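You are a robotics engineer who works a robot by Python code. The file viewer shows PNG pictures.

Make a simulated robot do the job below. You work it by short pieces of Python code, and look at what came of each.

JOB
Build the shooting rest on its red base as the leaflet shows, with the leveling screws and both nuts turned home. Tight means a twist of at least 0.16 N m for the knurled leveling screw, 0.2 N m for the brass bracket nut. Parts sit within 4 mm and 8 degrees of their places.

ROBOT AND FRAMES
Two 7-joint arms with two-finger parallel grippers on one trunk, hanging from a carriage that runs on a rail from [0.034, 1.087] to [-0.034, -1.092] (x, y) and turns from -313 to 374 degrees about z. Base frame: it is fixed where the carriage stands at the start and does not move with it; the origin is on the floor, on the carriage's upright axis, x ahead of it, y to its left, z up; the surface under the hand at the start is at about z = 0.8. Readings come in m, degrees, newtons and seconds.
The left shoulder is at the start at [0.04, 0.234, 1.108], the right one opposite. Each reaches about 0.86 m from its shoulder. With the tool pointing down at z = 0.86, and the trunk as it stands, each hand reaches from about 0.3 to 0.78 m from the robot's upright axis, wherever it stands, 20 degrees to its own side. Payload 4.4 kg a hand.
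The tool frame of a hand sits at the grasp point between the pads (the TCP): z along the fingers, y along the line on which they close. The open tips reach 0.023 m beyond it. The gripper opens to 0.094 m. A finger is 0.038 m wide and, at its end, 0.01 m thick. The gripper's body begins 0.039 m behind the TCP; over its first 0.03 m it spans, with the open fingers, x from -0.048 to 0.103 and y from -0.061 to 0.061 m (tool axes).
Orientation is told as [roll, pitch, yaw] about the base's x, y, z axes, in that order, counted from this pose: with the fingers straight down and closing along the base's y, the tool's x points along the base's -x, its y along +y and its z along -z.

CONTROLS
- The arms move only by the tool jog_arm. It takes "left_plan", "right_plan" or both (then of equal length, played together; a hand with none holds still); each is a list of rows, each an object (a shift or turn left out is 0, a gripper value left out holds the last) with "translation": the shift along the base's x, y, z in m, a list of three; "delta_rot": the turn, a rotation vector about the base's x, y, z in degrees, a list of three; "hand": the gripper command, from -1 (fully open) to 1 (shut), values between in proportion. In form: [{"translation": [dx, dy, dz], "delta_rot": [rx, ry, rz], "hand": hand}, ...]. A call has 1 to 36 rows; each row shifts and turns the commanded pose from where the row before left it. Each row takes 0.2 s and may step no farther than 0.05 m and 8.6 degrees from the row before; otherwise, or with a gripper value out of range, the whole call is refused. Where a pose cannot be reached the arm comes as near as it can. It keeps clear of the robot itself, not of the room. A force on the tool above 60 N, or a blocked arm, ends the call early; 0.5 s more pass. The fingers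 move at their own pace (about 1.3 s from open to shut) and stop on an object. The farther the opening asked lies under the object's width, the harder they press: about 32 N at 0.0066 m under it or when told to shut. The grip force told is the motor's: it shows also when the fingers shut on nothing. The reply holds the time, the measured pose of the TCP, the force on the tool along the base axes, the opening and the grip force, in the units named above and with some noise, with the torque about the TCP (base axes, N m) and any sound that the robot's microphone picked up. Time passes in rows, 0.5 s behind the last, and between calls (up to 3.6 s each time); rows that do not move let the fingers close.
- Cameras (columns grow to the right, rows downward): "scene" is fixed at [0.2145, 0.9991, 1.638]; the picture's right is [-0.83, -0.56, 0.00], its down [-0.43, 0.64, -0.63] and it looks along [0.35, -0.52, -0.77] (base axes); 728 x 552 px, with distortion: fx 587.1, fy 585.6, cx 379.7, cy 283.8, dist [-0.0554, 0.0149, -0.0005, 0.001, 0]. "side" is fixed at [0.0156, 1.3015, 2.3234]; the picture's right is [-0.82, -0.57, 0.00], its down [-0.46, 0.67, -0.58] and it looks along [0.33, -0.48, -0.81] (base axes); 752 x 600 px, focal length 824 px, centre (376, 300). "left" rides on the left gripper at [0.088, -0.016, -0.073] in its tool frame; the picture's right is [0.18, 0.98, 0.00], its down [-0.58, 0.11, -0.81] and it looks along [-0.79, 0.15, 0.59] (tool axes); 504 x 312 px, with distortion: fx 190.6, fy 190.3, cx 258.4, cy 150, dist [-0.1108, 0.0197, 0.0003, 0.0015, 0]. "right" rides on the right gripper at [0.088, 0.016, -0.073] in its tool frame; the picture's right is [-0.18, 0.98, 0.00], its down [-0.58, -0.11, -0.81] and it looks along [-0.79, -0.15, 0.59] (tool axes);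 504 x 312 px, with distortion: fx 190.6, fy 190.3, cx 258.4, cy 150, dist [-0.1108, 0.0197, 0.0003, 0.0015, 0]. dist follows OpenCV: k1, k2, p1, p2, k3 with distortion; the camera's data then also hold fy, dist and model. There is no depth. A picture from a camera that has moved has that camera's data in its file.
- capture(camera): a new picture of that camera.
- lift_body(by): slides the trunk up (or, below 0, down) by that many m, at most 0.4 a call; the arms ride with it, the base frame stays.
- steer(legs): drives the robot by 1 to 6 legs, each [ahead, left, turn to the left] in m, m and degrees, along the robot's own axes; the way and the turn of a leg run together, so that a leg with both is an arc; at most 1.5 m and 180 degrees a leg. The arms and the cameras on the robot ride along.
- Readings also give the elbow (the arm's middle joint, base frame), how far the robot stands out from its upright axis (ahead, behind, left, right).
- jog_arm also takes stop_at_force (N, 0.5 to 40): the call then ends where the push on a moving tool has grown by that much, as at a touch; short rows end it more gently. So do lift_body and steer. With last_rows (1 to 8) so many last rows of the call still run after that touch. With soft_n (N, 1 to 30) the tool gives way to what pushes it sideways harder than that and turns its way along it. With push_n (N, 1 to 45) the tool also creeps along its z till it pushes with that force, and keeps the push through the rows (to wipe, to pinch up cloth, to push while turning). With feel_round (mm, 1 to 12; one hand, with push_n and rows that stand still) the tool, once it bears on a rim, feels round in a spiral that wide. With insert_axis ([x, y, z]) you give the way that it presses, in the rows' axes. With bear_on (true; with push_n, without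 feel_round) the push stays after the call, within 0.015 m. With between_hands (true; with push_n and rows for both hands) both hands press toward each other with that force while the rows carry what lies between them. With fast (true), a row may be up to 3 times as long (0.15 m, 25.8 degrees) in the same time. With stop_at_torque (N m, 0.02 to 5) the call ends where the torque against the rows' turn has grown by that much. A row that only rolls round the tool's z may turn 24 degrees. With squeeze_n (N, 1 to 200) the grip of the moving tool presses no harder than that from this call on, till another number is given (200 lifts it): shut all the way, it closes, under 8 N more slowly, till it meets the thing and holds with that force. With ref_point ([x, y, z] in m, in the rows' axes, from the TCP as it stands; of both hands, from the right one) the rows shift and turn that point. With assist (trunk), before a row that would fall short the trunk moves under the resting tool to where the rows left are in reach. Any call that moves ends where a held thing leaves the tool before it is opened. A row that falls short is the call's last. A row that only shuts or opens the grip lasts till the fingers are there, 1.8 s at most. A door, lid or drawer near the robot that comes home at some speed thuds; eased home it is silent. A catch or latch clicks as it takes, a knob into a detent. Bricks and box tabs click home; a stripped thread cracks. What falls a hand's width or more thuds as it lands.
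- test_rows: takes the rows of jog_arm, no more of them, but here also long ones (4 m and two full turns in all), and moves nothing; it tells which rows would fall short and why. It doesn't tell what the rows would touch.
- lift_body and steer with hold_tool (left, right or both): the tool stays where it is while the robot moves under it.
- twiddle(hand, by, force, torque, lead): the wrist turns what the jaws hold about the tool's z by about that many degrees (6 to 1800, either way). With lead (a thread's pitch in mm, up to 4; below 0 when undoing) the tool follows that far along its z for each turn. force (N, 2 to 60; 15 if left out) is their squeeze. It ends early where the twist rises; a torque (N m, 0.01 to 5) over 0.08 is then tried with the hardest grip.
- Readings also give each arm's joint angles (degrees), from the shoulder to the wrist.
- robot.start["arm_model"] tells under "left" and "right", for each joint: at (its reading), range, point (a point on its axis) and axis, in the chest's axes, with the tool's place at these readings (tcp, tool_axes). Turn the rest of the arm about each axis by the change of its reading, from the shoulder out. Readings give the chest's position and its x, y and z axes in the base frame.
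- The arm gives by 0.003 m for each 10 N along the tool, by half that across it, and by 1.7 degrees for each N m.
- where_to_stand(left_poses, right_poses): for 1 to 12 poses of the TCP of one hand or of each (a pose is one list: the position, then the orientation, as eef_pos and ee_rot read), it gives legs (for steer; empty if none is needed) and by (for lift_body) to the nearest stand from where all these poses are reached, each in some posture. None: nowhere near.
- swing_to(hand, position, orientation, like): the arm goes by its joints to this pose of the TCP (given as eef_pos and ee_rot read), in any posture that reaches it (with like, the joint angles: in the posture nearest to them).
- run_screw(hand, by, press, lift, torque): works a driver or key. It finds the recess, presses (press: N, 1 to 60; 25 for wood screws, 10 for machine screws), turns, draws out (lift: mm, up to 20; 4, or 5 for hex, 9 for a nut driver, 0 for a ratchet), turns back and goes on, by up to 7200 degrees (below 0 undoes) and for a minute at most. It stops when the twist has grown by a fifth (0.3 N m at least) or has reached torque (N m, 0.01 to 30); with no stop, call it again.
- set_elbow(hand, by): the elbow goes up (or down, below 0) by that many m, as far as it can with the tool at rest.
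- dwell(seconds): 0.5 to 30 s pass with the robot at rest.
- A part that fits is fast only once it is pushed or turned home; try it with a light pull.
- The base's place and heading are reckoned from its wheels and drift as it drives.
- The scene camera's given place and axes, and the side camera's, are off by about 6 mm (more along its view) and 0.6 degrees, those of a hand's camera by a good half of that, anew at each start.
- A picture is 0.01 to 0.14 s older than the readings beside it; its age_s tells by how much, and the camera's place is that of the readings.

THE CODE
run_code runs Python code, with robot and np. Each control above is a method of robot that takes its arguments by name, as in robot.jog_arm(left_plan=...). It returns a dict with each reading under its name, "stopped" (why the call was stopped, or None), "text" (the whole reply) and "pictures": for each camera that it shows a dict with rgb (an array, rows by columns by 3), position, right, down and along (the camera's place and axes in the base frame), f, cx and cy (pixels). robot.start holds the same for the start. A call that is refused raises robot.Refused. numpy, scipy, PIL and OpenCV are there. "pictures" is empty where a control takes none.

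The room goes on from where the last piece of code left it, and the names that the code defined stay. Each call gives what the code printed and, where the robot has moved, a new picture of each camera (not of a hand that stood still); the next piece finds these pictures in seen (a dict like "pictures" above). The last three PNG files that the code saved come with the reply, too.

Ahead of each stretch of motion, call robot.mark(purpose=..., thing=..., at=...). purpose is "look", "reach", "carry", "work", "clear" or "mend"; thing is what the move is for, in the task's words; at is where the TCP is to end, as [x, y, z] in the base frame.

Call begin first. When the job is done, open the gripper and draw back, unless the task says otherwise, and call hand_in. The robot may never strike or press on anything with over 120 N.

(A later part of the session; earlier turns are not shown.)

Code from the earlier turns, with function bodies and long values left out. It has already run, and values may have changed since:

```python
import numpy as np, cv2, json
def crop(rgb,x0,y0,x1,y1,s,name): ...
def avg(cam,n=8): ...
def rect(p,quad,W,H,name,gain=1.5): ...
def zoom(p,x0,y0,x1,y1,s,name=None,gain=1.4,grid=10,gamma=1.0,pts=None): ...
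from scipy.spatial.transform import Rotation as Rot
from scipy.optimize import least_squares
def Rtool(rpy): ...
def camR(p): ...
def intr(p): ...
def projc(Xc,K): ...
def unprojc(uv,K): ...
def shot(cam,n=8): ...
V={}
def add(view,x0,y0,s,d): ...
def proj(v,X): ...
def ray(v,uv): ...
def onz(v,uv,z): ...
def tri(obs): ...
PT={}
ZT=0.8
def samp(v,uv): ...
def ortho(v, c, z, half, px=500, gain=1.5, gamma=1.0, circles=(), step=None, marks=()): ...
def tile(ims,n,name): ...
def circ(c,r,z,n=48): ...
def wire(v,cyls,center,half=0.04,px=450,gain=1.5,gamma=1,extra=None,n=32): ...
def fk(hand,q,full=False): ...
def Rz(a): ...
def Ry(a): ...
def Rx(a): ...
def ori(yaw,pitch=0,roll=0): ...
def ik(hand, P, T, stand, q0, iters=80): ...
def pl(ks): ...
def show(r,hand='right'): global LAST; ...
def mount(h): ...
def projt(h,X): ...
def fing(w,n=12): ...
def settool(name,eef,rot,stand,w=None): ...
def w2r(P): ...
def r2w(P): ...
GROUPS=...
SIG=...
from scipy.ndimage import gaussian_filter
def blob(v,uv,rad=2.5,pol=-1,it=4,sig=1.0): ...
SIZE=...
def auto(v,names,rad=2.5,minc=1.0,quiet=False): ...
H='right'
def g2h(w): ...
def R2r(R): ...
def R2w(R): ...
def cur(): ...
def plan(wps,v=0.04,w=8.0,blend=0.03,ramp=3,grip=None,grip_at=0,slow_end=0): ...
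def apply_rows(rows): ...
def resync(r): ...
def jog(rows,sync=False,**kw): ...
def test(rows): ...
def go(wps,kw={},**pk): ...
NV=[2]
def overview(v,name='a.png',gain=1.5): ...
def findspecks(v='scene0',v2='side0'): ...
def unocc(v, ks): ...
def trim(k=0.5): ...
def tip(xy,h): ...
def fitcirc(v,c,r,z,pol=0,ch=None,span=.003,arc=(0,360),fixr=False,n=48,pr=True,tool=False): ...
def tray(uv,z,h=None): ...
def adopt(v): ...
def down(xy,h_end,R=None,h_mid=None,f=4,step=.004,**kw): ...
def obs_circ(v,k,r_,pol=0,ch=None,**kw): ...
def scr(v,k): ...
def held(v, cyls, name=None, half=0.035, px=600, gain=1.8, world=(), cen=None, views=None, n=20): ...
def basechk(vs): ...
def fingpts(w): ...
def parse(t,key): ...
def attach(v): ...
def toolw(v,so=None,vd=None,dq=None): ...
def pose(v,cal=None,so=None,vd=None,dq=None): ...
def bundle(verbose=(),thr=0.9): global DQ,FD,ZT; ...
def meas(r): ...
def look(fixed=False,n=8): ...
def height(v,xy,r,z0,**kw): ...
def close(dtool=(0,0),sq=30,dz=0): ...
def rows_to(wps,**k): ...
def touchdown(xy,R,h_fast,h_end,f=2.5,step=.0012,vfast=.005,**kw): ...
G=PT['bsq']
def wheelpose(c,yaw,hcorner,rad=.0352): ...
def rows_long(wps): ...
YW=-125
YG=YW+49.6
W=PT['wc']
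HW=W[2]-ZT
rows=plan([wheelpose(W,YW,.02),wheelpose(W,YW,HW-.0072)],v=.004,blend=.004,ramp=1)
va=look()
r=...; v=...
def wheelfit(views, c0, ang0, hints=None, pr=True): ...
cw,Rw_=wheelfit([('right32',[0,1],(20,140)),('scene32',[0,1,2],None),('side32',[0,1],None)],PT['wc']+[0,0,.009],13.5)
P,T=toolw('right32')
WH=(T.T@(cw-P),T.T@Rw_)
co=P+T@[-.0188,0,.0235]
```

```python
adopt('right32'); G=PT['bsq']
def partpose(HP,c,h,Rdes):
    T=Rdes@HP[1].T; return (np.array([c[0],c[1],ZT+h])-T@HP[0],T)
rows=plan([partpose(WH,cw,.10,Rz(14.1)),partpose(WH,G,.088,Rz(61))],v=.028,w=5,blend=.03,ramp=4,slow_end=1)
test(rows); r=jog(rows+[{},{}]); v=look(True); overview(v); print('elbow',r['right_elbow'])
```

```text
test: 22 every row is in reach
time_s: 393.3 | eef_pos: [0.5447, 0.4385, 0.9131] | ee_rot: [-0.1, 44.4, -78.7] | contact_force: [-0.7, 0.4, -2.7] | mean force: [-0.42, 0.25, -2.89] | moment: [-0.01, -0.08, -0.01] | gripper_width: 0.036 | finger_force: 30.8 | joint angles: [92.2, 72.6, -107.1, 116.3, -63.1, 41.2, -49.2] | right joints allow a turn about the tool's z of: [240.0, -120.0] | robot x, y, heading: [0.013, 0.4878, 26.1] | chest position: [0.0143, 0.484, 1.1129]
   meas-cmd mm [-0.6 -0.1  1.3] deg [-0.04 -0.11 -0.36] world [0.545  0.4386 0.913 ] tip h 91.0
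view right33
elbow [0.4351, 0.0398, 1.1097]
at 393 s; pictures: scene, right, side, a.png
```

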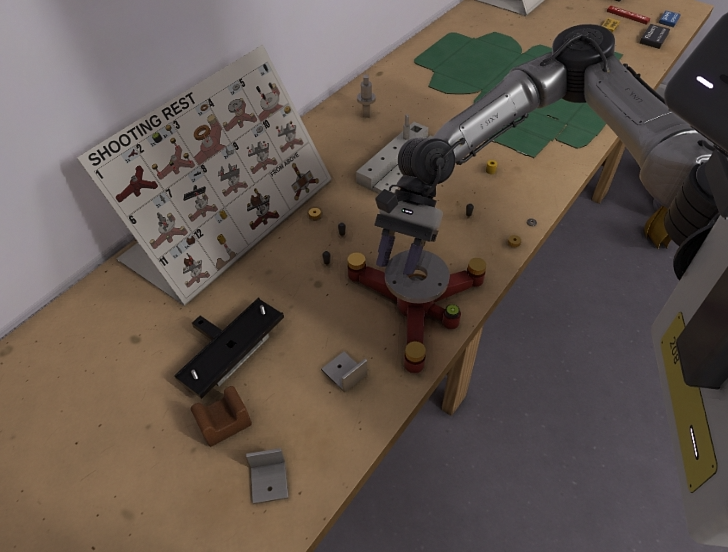

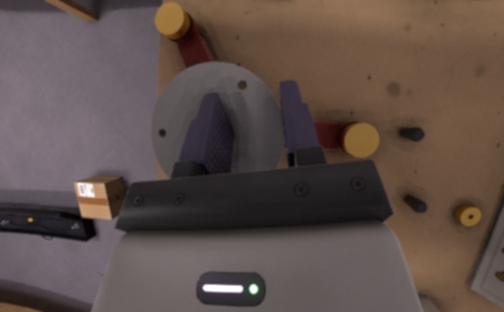

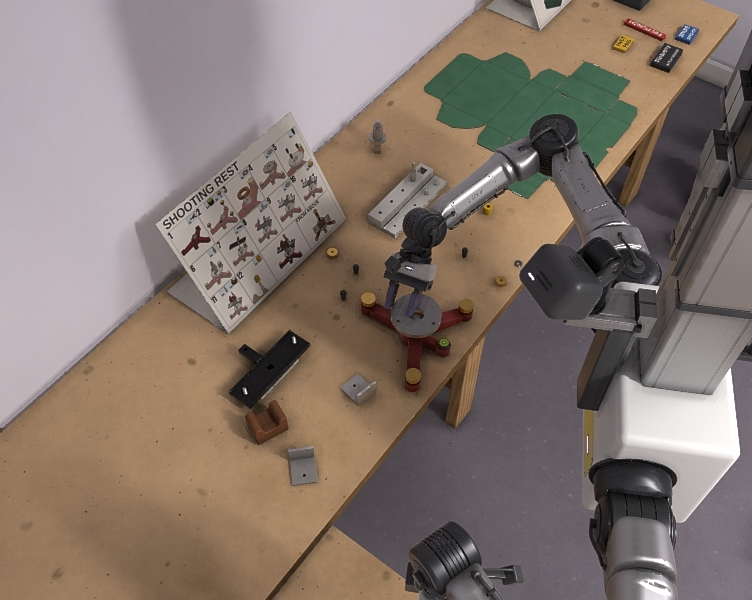

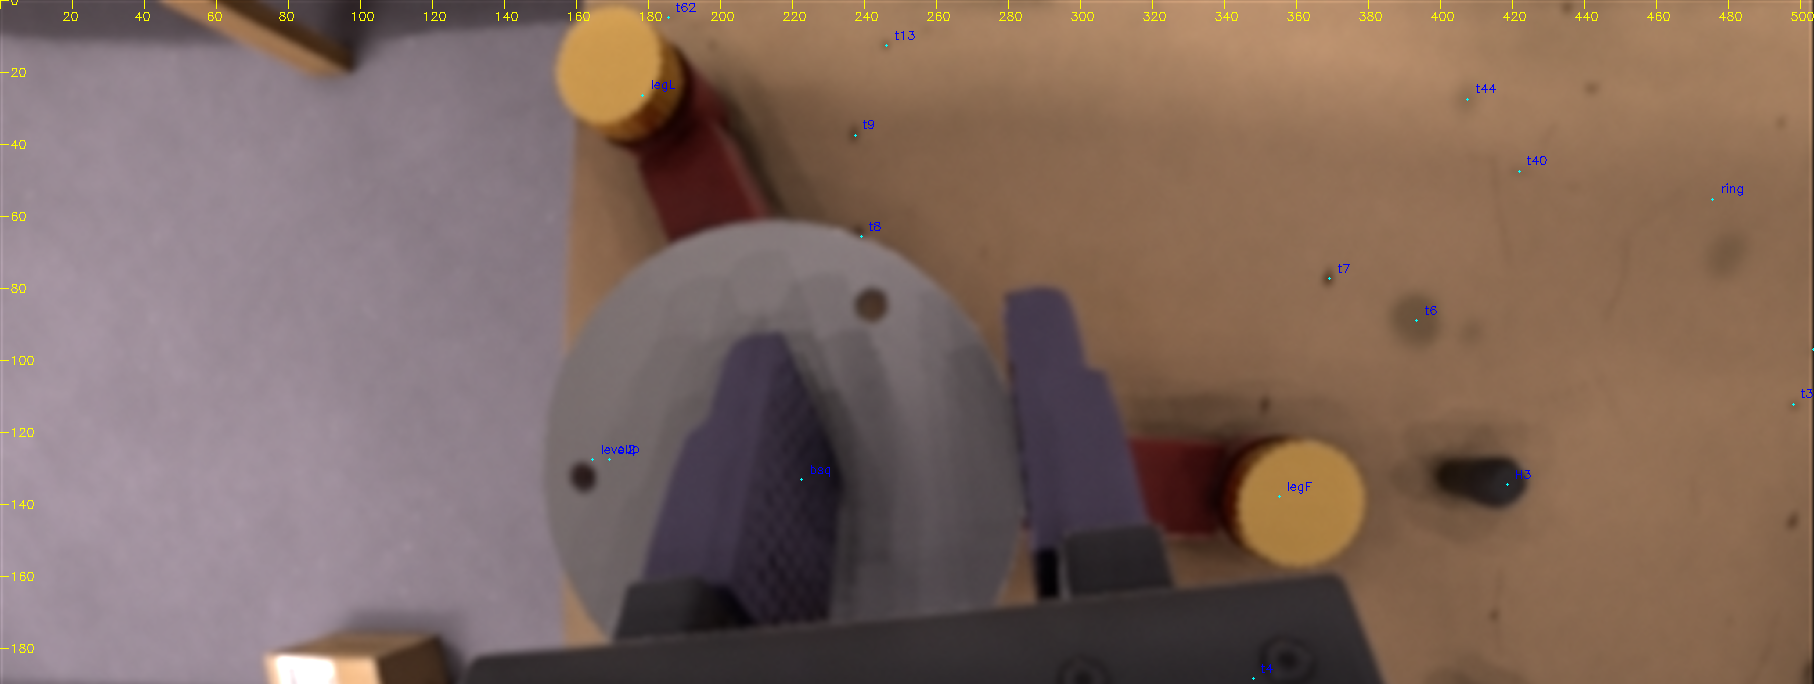

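```python
v='right33'; auto(v,['t13','t9','t7','t44','t40','t35'],2.5,1); add(v,0,0,3.6,dict(t6=(1415,320)))
for k,l in(('headF','legF'),('headL','legL'),('headR','legR')): PT[k]=PT[l]+[0,0,.018]
for k in('headF','headL'): obs_circ(v,k,.0158,ch=(0,1,-.5),pol=-1,span=.002)
for k in('headF','headL','headR'):
    for vv in('scene29','side29'): obs_circ(vv,k,.0158,ch=(0,1,-.3),pol=0,span=.002,fixr=True)
    SIG[k]=.4
GROUPS.append(('headF','headL','headR'))
obs_circ('right27','headR',.0158,ch=(0,1,-.5),pol=0,span=.002,fixr=True);obs_circ('right28','headR',.0158,ch=(0,1,-.5),pol=0,span=.002,fixr=True)
bundle(['headF','headL','headR','legF','legL','legR','bsq']); G=PT['bsq']
P,T=toolw(v); print('pred',P+T@WH[0])
cw,Rw_=wheelfit([(v,[0,1],(70,190)),('scene33',[0,1,2],None),('side33',[0,1],None)],P+T@WH[0],61)
bot=cw+Rw_@[0,0,-.012]; print((G-bot)*1e3)
WH=(T.T@(cw-P),T.T@Rw_)
tile([wire(vv,[(cw,.017,cw[2]-.012,cw[2]),(cw,.0537,cw[2]-.012,cw[2])],cw,.065,600,extra=circ(G,.0165,G[2],24)) for vv in(v,'scene33','side33')],3,'a.png')
```

```text
right33 t13(4.1,0.4) t9(4.7,0.5) t7(8.1,0.4) t44(2.1,0.5) t40(1.5,0.3) t35(3.2,0.4)
right33 circle [0.6348 0.4356] r 15.96 mad 0.07
right33 circle [0.4459 0.541 ] r 15.80 mad 0.12
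scene29 circle [0.6357 0.4357] r 15.80 mad 0.21
side29 circle [0.6356 0.4359] r 15.80 mad 0.16
scene29 circle [0.4465 0.5406] r 15.80 mad 0.15
side29 circle [0.4464 0.5403] r 15.80 mad 0.16
scene29 circle [0.4503 0.3239] r 15.80 mad 0.27
side29 circle [0.4502 0.3241] r 15.80 mad 0.15
right27 circle [0.4499 0.324 ] r 15.80 mad 0.26
right28 circle [0.4504 0.324 ] r 15.80 mad 0.31
ZT 0.7990 cost 273.7 camR [3.1 2.6 2.1] [-0.07  0.2   0.17] DQ [-0.02 -0.   -0.01 -0.03  0.05 -0.05 -0.01]
stand [ 0.2 -0.4] 0.05 last view d right33 [ 0.5 -0.  -0.2] [0.02 0.02 0.07]
bsq [0.5107 0.4336 0.8618] h=62.7
headF [0.6354 0.4357 0.8472] h=48.1
headL [0.4465 0.5406 0.8472] h=48.2
headR [0.4502 0.324  0.8472] h=48.1
legF [0.6359 0.4357 0.8292] h=30.2
legL [0.4462 0.5407 0.8291] h=30.0
legR [0.4499 0.3243 0.8292] h=30.1
pred [0.5116056  0.43375523 0.88725115]
wheel c [0.5112 0.4341 0.8885] h 89.5 tilt [-1.07  0.87] ang 60.5 cost 51.2
[ -0.33559338  -0.29107557 -14.75593186]
at 393 s; pictures: a.png
```

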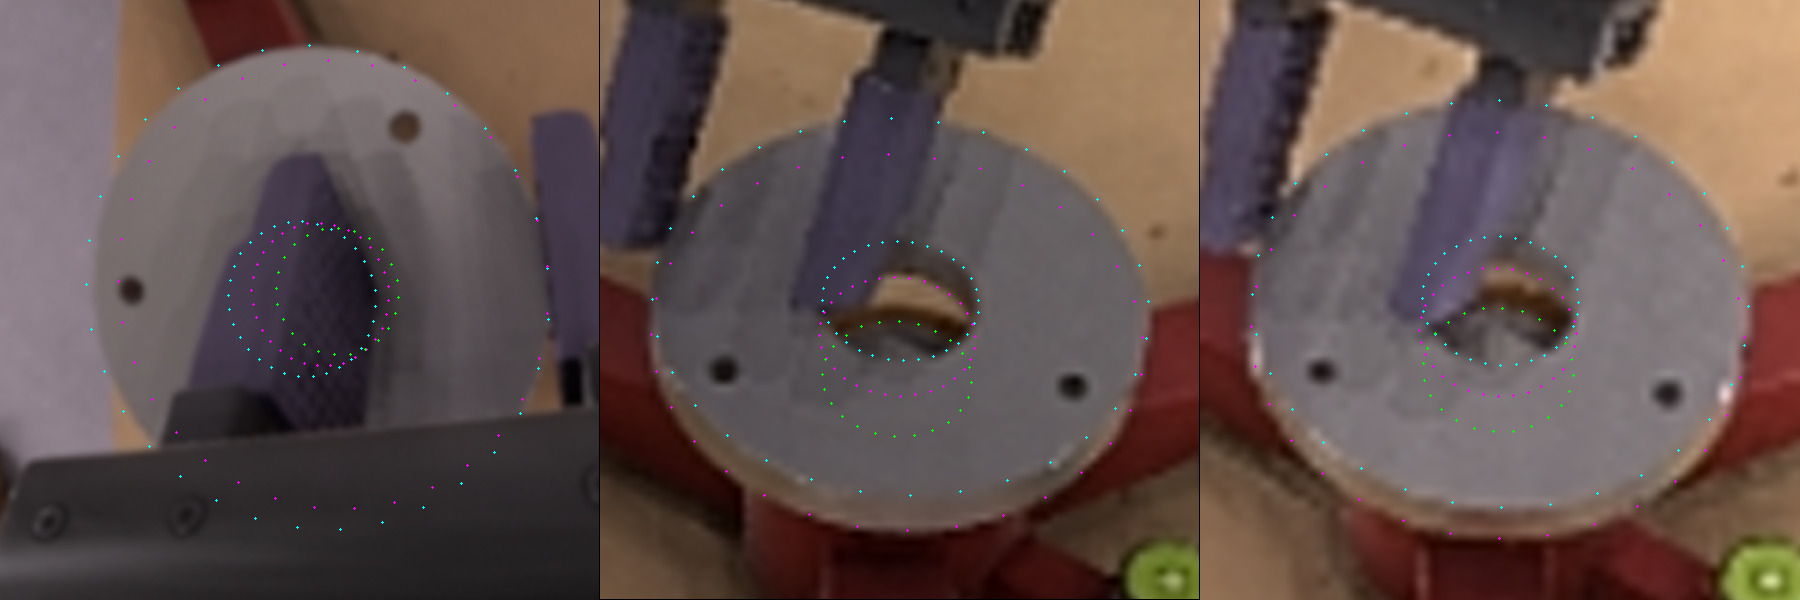

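```python
cw,Rw_=wheelfit([(v,[0,1],(70,140)),('scene33',[0,1],(-150,-75)),('side33',[0,1],None)],P+T@WH[0],61)
cw2,Rw2=wheelfit([(v,[0,1],(70,140)),('scene33',[0,1],None),('side33',[0,1],None)],cw,61)
cw0,Rw0=wheelfit([('right32',[0,1],(20,140)),('scene32',[0,1,2],None),('side32',[0,1],None)],PT['wc']+[0,0,.009],13.5)
P0_,T0_=toolw('right32'); WH0=(T0_.T@(cw0-P0_),T0_.T@Rw0); print('pred',P+T@WH0[0],np.degrees(Rot.from_matrix(T@WH0[1]@Rz(-61)).as_rotvec()))
for vv in('right31','right32','right33'): print(vv,[blob(vv,p,3,sig=2)[0].round(2) for p in((242,85),(162,132.5))])
```

```text
wheel c [0.5113 0.4342 0.8881] h 89.1 tilt [0.78 2.57] ang 60.7 cost 48.1
wheel c [0.5112 0.4345 0.8917] h 92.6 tilt [-6.59 -1.04] ang 60.6 cost 27.6
wheel c [0.4738 0.0196 0.8205] h 21.4 tilt [ 0.22 -0.45] ang 14.1 cost 2.9
pred [0.51162018 0.43370497 0.88729957] [-0.04085198 -0.19147227 -0.22863637]
right31 [array([242.48,  85.04]), array([161.31, 132.59])]
right32 [array([242.9,  85.6]), array([161.75, 132.67])]
right33 [array([242.15,  84.1 ]), array([161.95, 132.39])]
at 393 s; pictures: none, as the robot has not moved
```

```python
adopt(v); WH=WH0; P,T=cur()
tg=G[:2]+[.0002,-.0003]
rows=plan([partpose(WH,tg,.079,Rz(61)),partpose(WH,tg,.064,Rz(61))],v=.0025,blend=.003,ramp=1)
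r=jog(rows,stop_at_force=4); v=look(True); overview(v)
P,T=toolw(v); cw=P+T@WH[0]; print(cw,(cw[2]-ZT)*1e3)
tile([wire(vv,[(cw,.017,None,cw[2]),(cw,.0537,cw[2]-.012,cw[2])],cw,.065,600,extra=circ(G,.0165,G[2],24)) for vv in(v,'scene34','side34')],3,'b.png')
```

```text
time_s: 395.8 | eef_pos: [0.5453, 0.439, 0.8925] | ee_rot: [-0.7, 44.5, -78.5] | contact_force: [-0.2, -0.9, -2.0] | moment: [0.04, -0.07, 0.03] | gripper_width: 0.036 | finger_force: 31.1 | joint angles: [89.3, 72.0, -107.2, 115.2, -62.5, 39.7, -51.9] | right joints allow a turn about the tool's z of: [240.0, -120.0] | robot x, y, heading: [0.013, 0.4878, 26.1] | chest position: [0.0145, 0.484, 1.1128] | stopped in row 10 (right hand): the force on the tool changed by as much as was asked; the commanded pose now lies on the row's line, as far along as the tool got
STOPPED: stopped in row 10 (right hand): the force on the tool changed by as much as was asked; the commanded pose now lies on the row's line, as far along as the tool got
   meas-cmd mm [-0.1  0.7  4.6] deg [-0.03  0.34  0.25] world [0.5457 0.4391 0.8924] tip h 70.3
view right34
[0.51076696 0.43317611 0.86780425] 68.7618260481585
at 396 s; pictures: scene, right, side, a.png, b.png
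```

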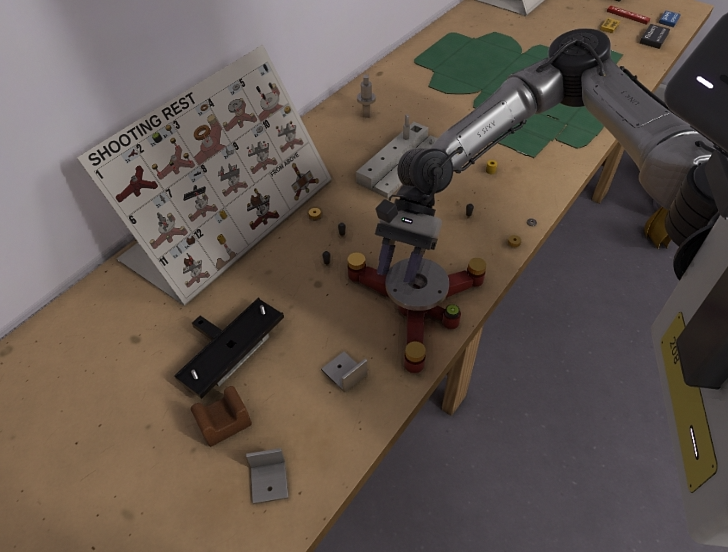

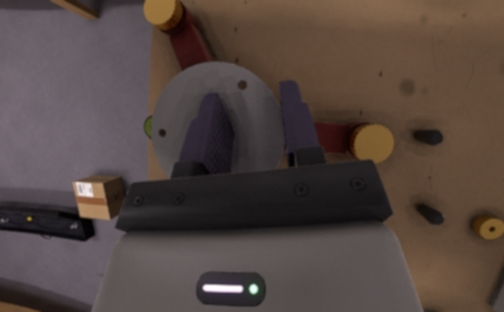

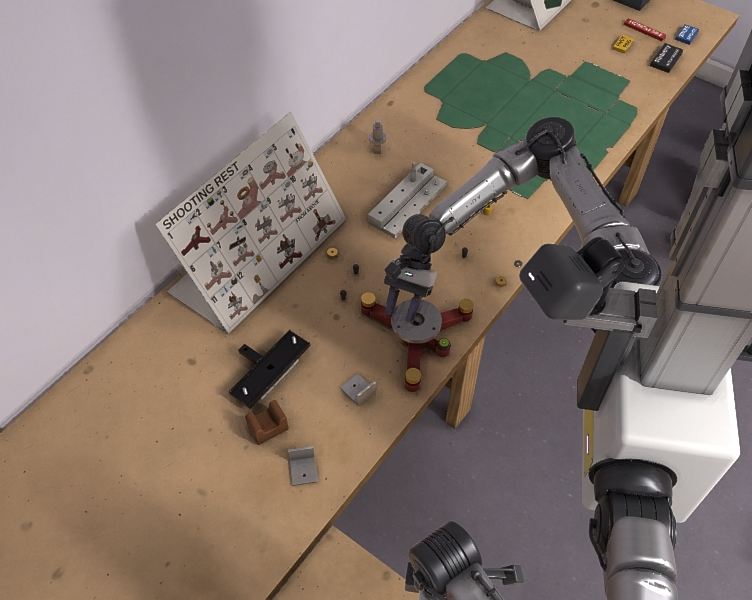

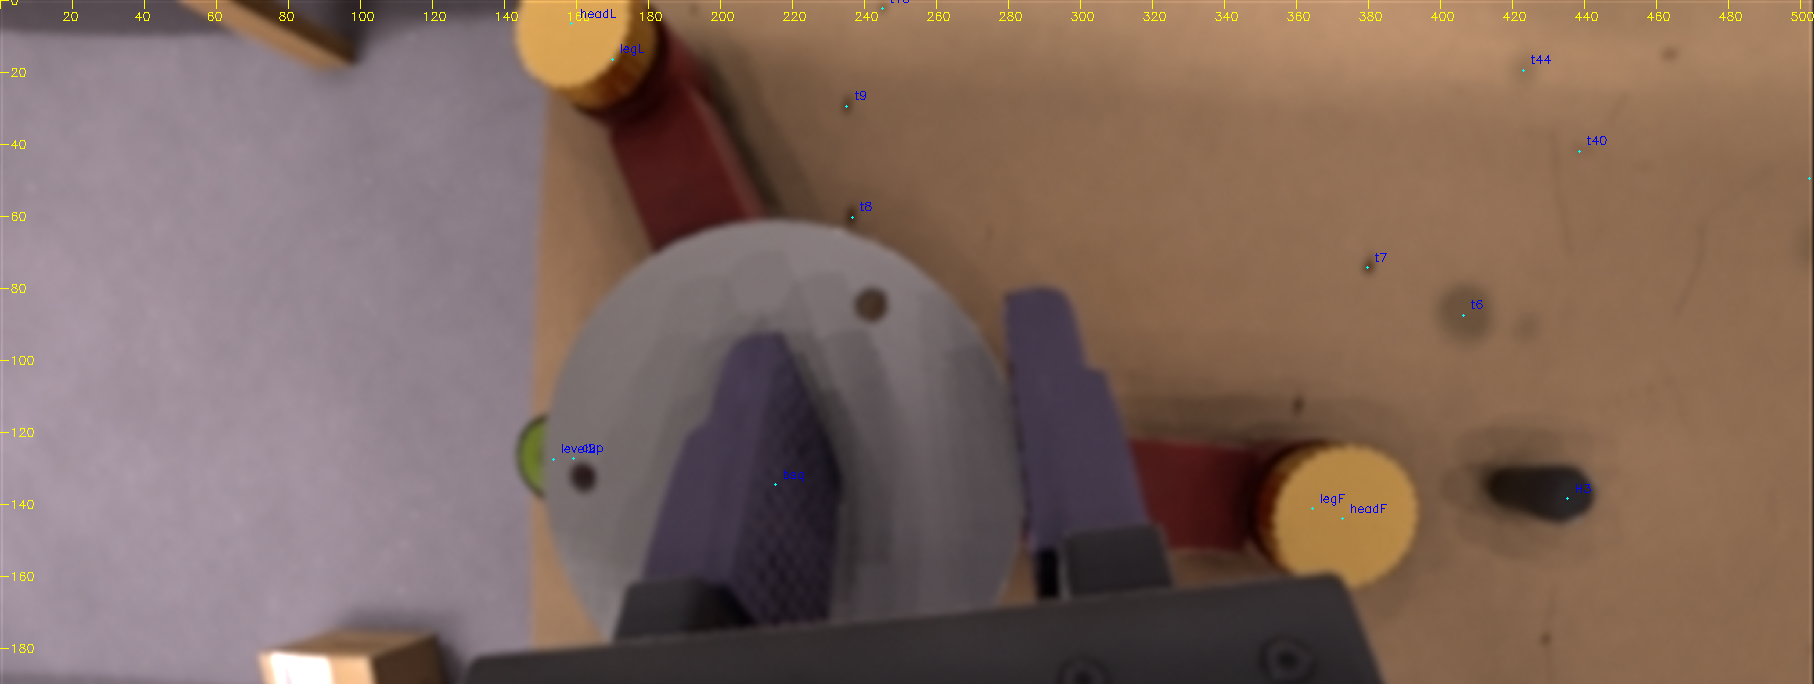

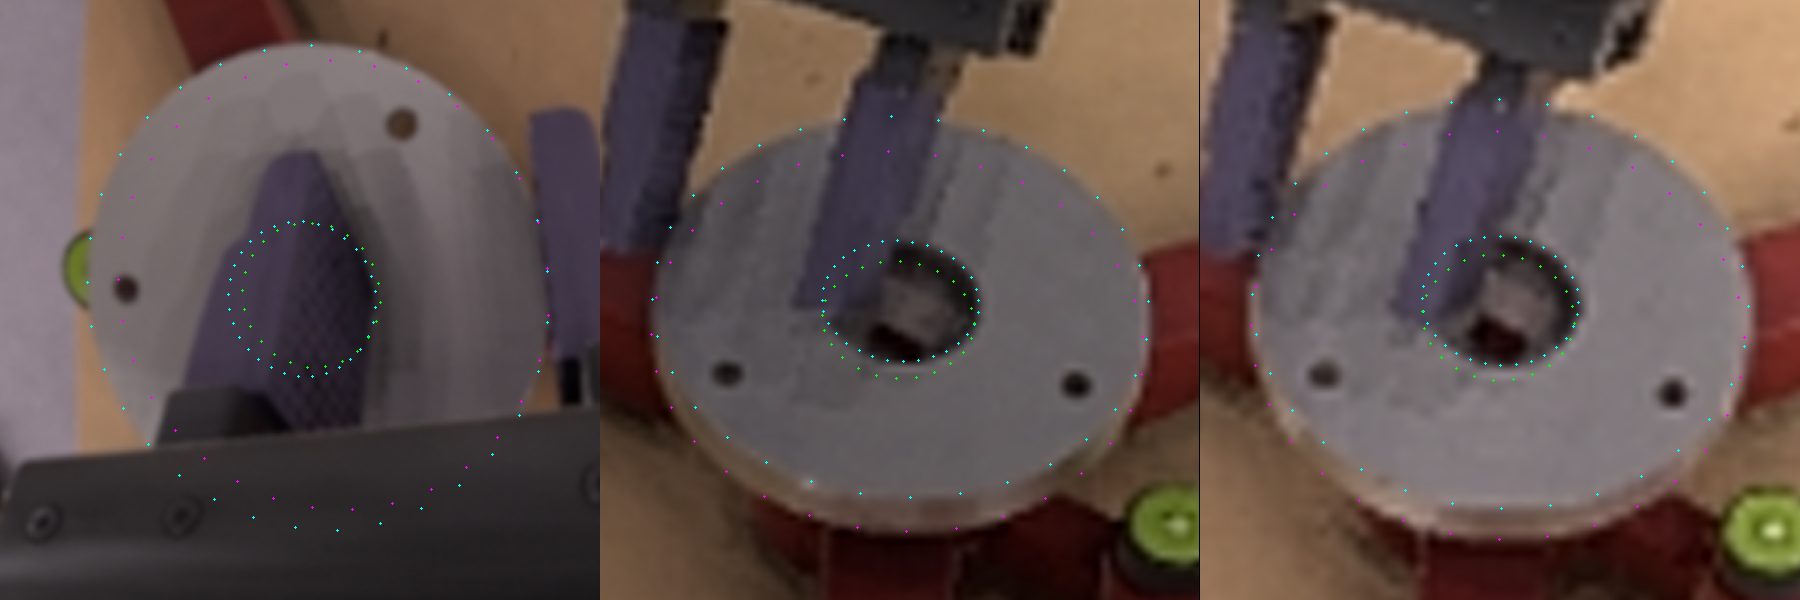

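```python
P,T=cur()
robot.mark(purpose='clear',thing='hand wheel',at=(P+[0,0,.04]).tolist())
r=jog([{'hand':g2h(.046),'translation':[0,0,.0006]},{},{}])
r=go([P+[0,0,.04]],v=.018,ramp=2); v=look(True); overview(v)
```

```text
time_s: 397.0 | eef_pos: [0.5452, 0.439, 0.8925] | ee_rot: [-0.7, 44.5, -78.5] | contact_force: [0.0, -0.1, 0.0] | mean force: [0.19, -0.23, 0.12] | moment: [0.01, 0.01, 0.0] | gripper_width: 0.0462 | finger_force: 0.0 | joint angles: [89.2, 72.0, -107.1, 115.2, -62.6, 39.6, -51.9] | right joints allow a turn about the tool's z of: [240.0, -120.0] | robot x, y, heading: [0.013, 0.4878, 26.1] | chest position: [0.0146, 0.484, 1.1129]
   meas-cmd mm [-0.1 -0.  -0.6] deg [0. 0. 0.] world [0.5456 0.4391 0.8924] tip h 70.3
time_s: 398.2 | eef_pos: [0.5443, 0.4393, 0.9329] | ee_rot: [-0.8, 44.6, -78.6] | contact_force: [0.9, 0.9, 0.2] | moment: [0.0, 0.0, -0.01] | gripper_width: 0.0462 | finger_force: 0.0 | joint angles: [92.8, 73.3, -104.5, 116.9, -62.1, 44.2, -48.0] | right joints allow a turn about the tool's z of: [230.0, -120.0] | robot x, y, heading: [0.013, 0.4878, 26.1] | chest position: [0.0146, 0.484, 1.1129]
   meas-cmd mm [-1.   0.3  0.4] deg [ 0.09  0.09 -0.03] world [0.5447 0.4394 0.9328] tip h 110.8
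view right35
at 398 s; pictures: scene, right, side, a.png
```

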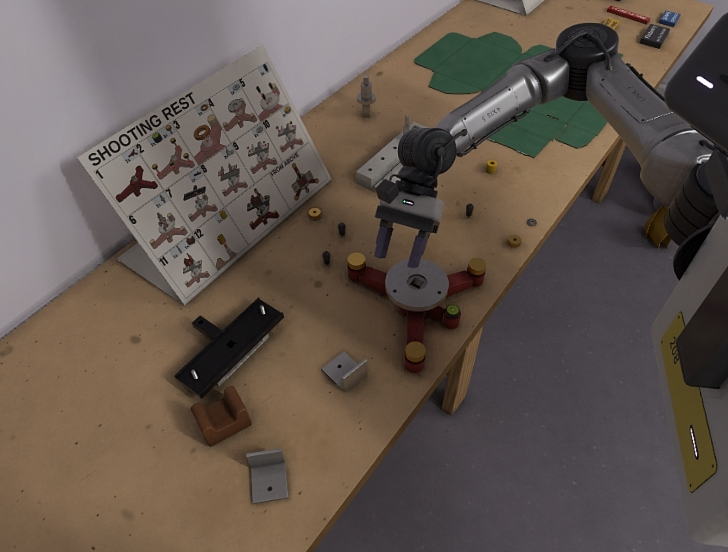

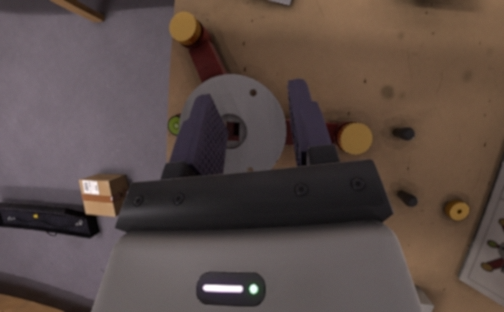

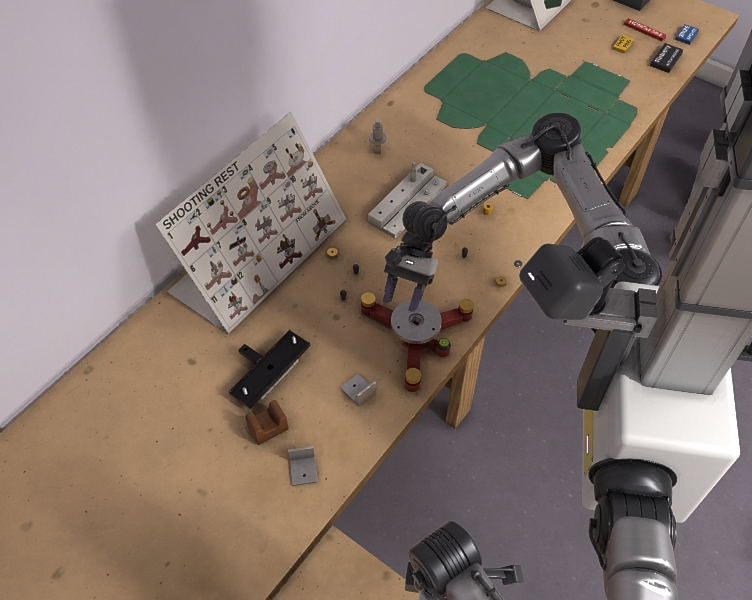

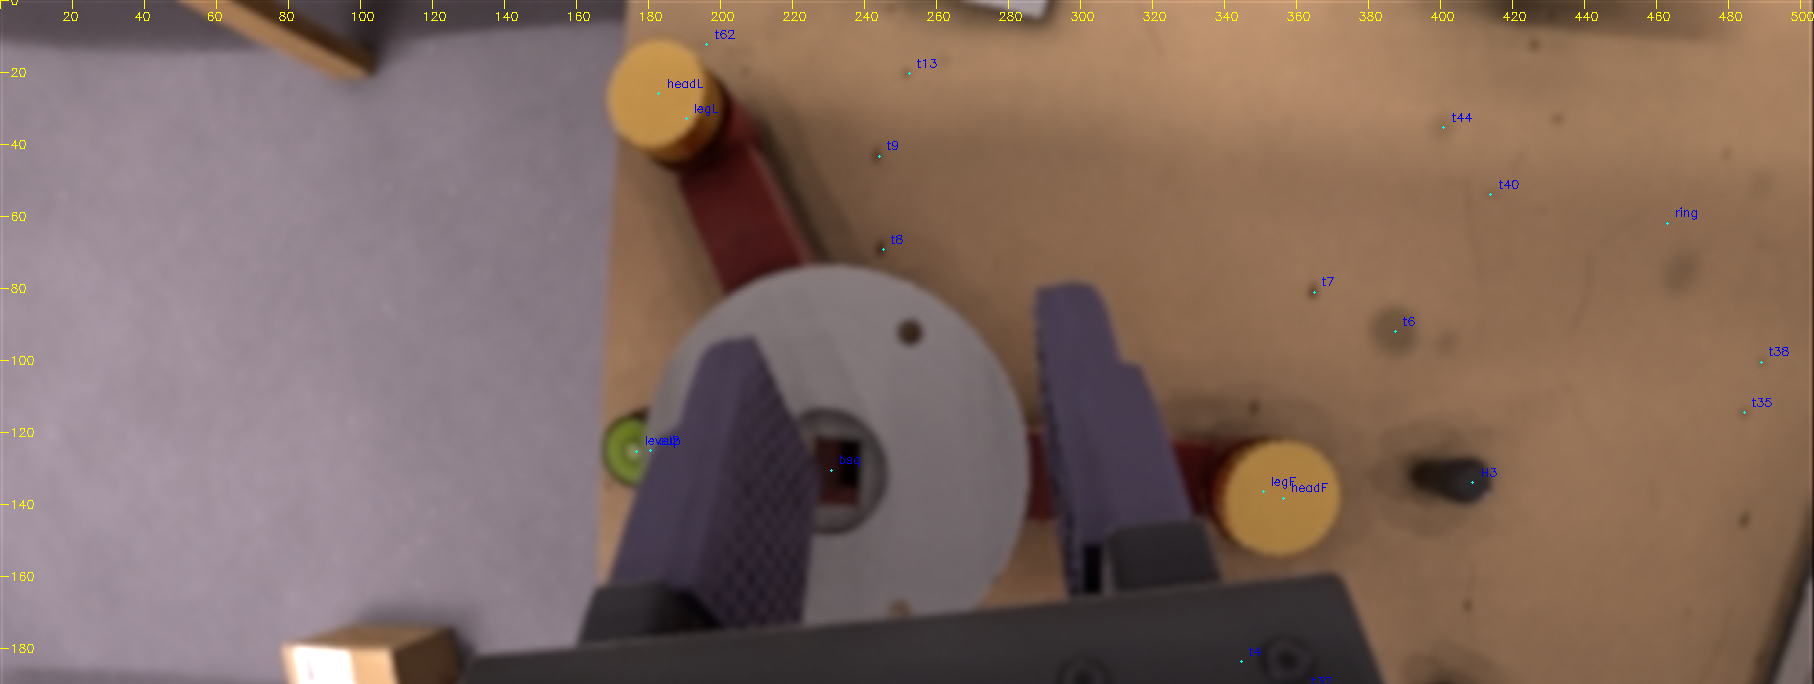

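```python
v='right35'; auto(v,['t13','t9','t8','t7','t44','t40','t35','t38'],2.5,1); add(v,0,0,3.6,dict(t6=(1394,331),level2=(633,451)))
for k in('headF','headL'): obs_circ(v,k,.0158,ch=(0,1,-.5),pol=-1,span=.002,pr=False)
for i,k in enumerate(['a1','a2','a3']):
    a=np.radians(61+120*i); PT[k]=np.array([G[0]+.043*np.cos(a),G[1]+.043*np.sin(a),ZT+.065]); SIZE[k]=.003
auto('scene35',['a1','a2','a3'],3); auto('side35',['a1','a2','a3'],3)
obs_circ(v,'a1',.003,pol=1,span=.002); obs_circ(v,'a3',.003,ch=(0,0,1),pol=1,span=.002,arc=(30,180),fixr=True)
GROUPS.append(('a1','a2','a3'))
bundle(['a1','a2','a3','H1','H2','H3']); c=(PT['a1']+PT['a2']+PT['a3'])/3; print(c,[np.degrees(np.arctan2(*(PT[k]-c)[[1,0]])).round(1) for k in('a1','a2','a3')])
def hnd(v,k):
    c=PT[k]; return wire(v,[(c,.0045,None,c[2]),(c,.0075,None,c[2]-.004),(c,.0055,None,ZT+.007),(c,.0028,None,ZT)],c-[0,0,.016],.025,450,2.5,.8,n=12)
tile([hnd('right13','H1'),hnd('right14','H1'),hnd('right25','H3'),hnd('right24','H2'),hnd('right4','H1'),hnd('right11','H1'),hnd('right35','H3'),hnd('right17','H2')],4,'a.png')
```

```text
right35 t13(4.1,0.7) t9(5.0,0.7) t8(5.6,0.9) t7(7.7,0.4) t44(2.2,0.3) t40(1.4,0.3) t35(3.2,0.0) t38(2.4,0.2)
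scene35 a1(22.5,0.4) a2(24.7,0.8) a3(7.1,2.2)
side35 a1(26.5,0.3) a2(28.3,0.6)
right35 circle [0.5304 0.4712] r 3.03 mad 0.04
right35 circle [0.5328 0.3964] r 3.00 mad 0.13
ZT 0.7990 cost 290.0 camR [3.1 2.6 2.1] [-0.07  0.2   0.17] DQ [-0.02 -0.01 -0.02 -0.04  0.04 -0.05 -0.01]
stand [ 0.3 -0.3] 0.05 last view d right35 [ 0.5  0.2 -0.7] [-0.01 -0.01 -0.03]
H1 [0.5396 0.1807 0.8322] h=33.2
H2 [0.7182 0.3688 0.8321] h=33.1
H3 [0.6974 0.4447 0.8322] h=33.1
a1 [0.5313 0.4712 0.8646] h=65.6
a2 [0.468  0.4317 0.8645] h=65.5
a3 [0.5335 0.3972 0.8644] h=65.4
[0.51095004 0.43333224 0.86452203] [np.float64(61.7), np.float64(-177.8), np.float64(-58.1)]
at 398 s; pictures: a.png
```

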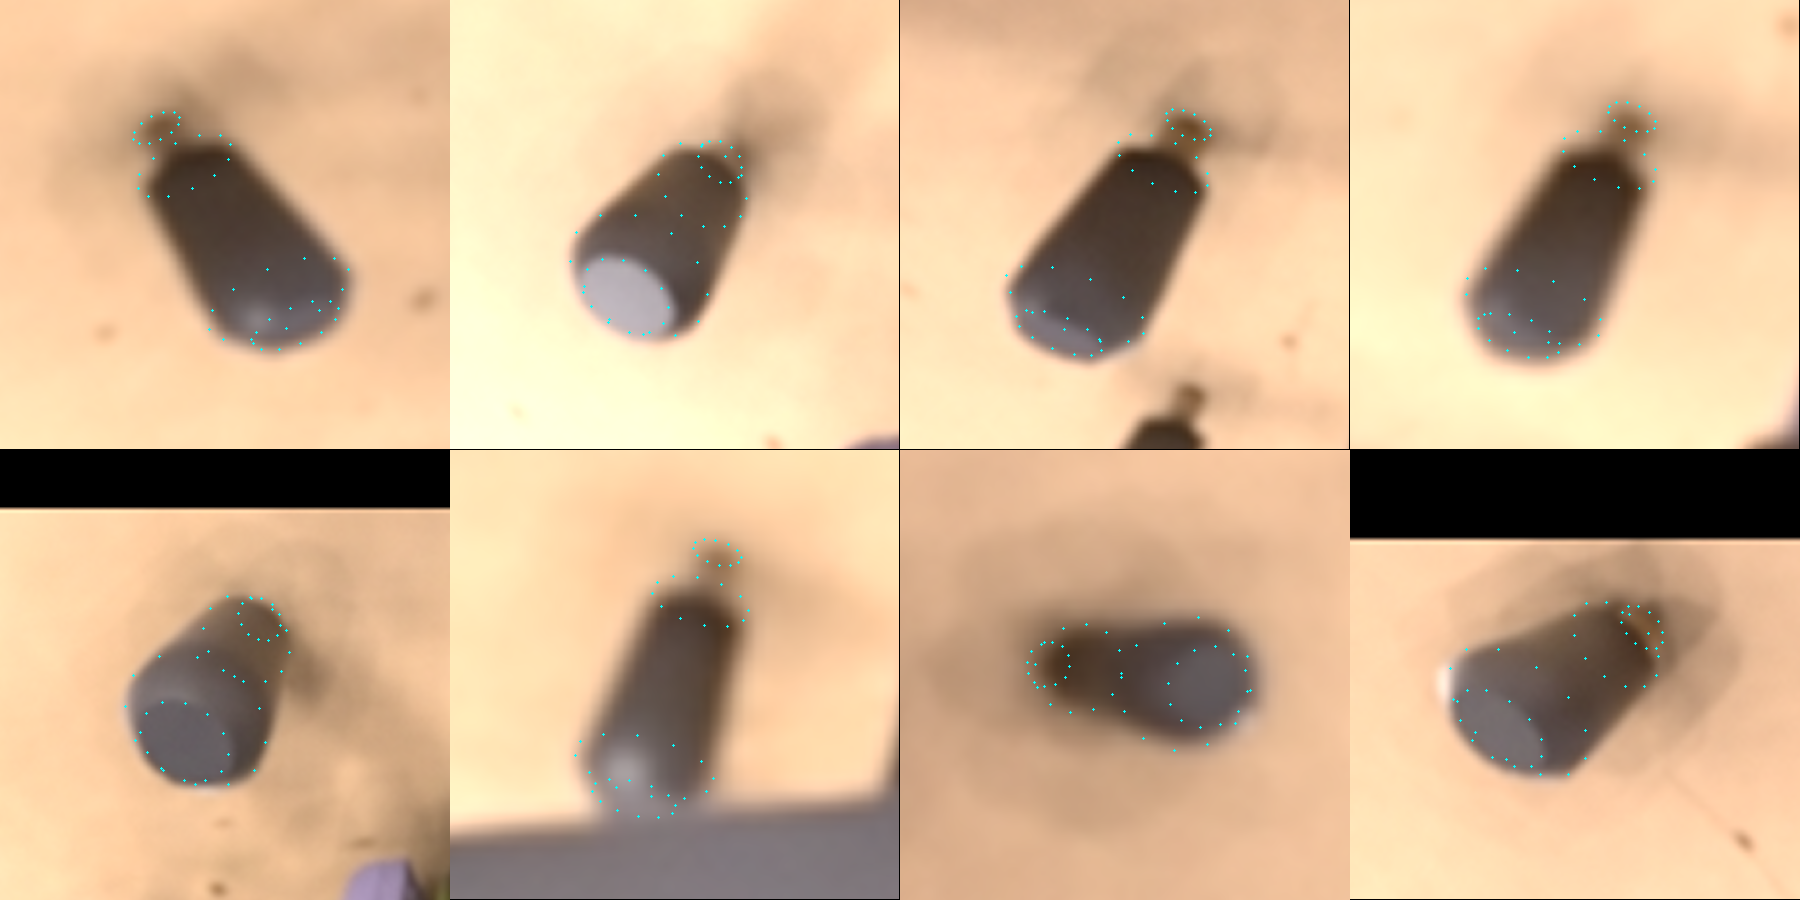

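```python
adopt(v); P,T=cur(); S=PT['H3']
robot.mark(purpose='reach',thing='wheel handle',at=tip(S,.017).tolist())
rows=plan([(tip(S,.105),ori(-90)),tip(S,.017)],blend=.03,grip=.032,slow_end=3)
test(rows); r=jog(rows); v=look(); overview(v,gain=2); print('elbow',r['right_elbow'])
```

```text
test: 12 every row is in reach
time_s: 401.0 | eef_pos: [0.6968, 0.4447, 0.8401] | ee_rot: [-0.1, 0.0, -89.8] | contact_force: [-0.3, 0.9, -0.1] | moment: [0.02, -0.01, -0.02] | gripper_width: 0.0323 | finger_force: 0.0 | joint angles: [94.2, 44.6, -116.2, 80.3, -82.5, 67.8, -30.6] | right joints allow a turn about the tool's z of: [210.0, -140.0] | robot x, y, heading: [0.013, 0.4878, 26.1] | chest position: [0.0146, 0.4837, 1.1153]
   meas-cmd mm [-0.2  0.2  0.8] deg [0.04 0.12 0.22] world [0.6972 0.4449 0.8399] tip h 17.8
view right36
elbow [0.5177, 0.1978, 1.1224]
at 401 s; pictures: scene, right, side, a.png
```

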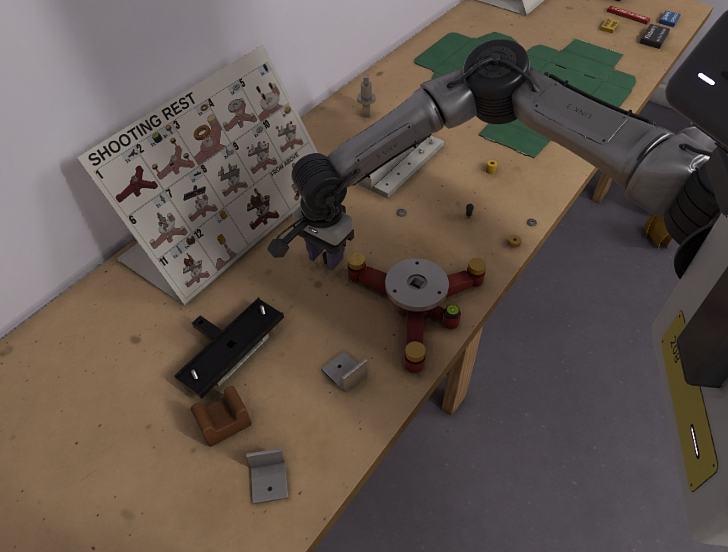

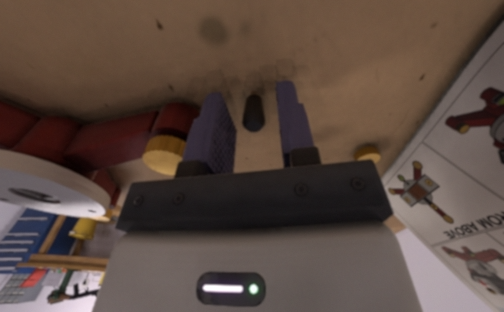

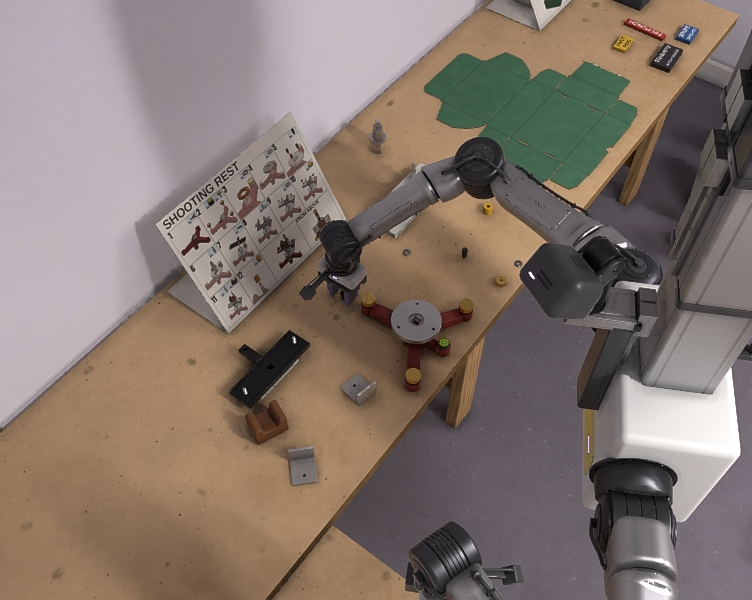

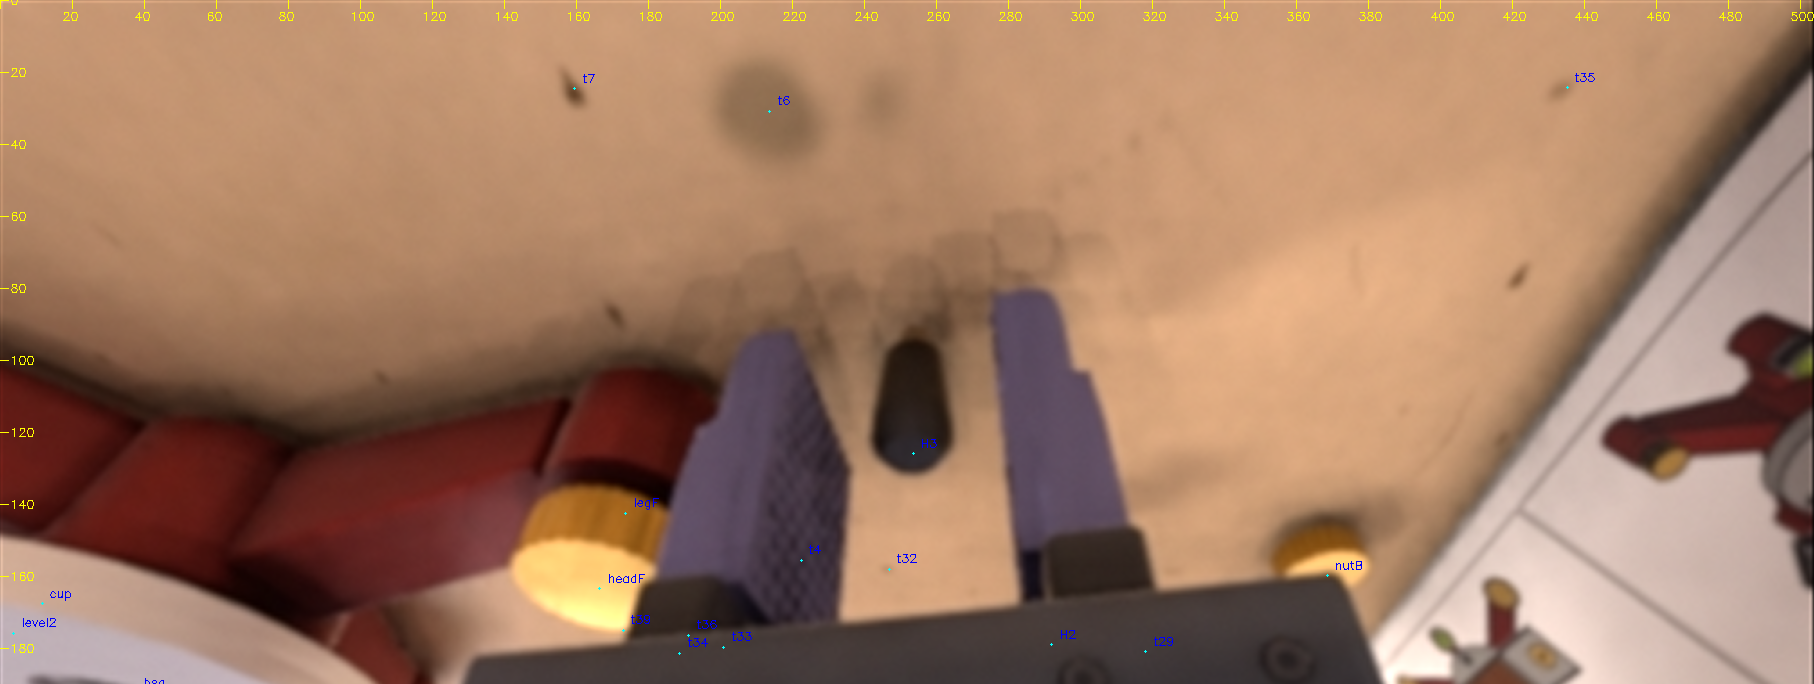

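```python
v='right36'; auto(v,['t7','t35','t32'],3,1); add(v,0,0,3.6,dict(t6=(767,110))); bundle(); adopt(v)
P,T=toolw(v); hc=T.T@(PT['H3']-P); print(hc)
def hprof(hc,tilt=(0,0)):
    return [(hc[0]+tilt[0]*d,hc[1]+tilt[1]*d,r,hc[2]+d) for r,d in((.0045,0),(.0073,.0045),(.0053,.0245),(.0027,.033))]
def hz(v,hc=None,tilt=(0,0),gain=3):
    pts=[((0,255,255),projt(H,circ((x,y),r,z,16))) for x,y,r,z in hprof(hc,tilt)] if hc is not None else None
    return zoom(V[v],228,65,280,140,10,None,gain,10,.8,pts)
r=close(sq=25); v2=look()
tile([hz(v,hc),hz(v2,hc),hz(v2)],3,'a.png')
```

```text
right36 t7(11.8,1.3) t35(4.8,1.8) t32(2.7,0.7)
ZT 0.7991 cost 294.3 camR [3.1 2.6 2. ] [-0.07  0.2   0.17] DQ [-0.01 -0.01 -0.02 -0.04  0.05 -0.05 -0.01]
stand [ 0.2 -0.4] 0.05 last view d right36 [0.5 0.4 0.2] [ 0.01 -0.03 -0.  ]
[-0.00046907 -0.00064149  0.00819678]
time_s: 402.1 | eef_pos: [0.6969, 0.4447, 0.84] | ee_rot: [0.0, 0.0, -89.8] | contact_force: [-0.8, -0.1, -0.6] | mean force: [-0.03, -0.06, -0.02] | moment: [-0.02, -0.05, -0.01] | gripper_width: 0.0134 | finger_force: 19.7 | joint angles: [94.2, 44.6, -116.2, 80.3, -82.5, 67.7, -30.6] | right joints allow a turn about the tool's z of: [210.0, -140.0] | robot x, y, heading: [0.013, 0.4878, 26.1] | chest position: [0.0147, 0.4837, 1.1153]
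   meas-cmd mm [-0.7 -0.3 -0.6] deg [ 0.09 -0.14 -0.1 ] world [0.6973 0.4449 0.8398] tip h 17.7
view right37
at 402 s; pictures: scene, right, side, a.png
```

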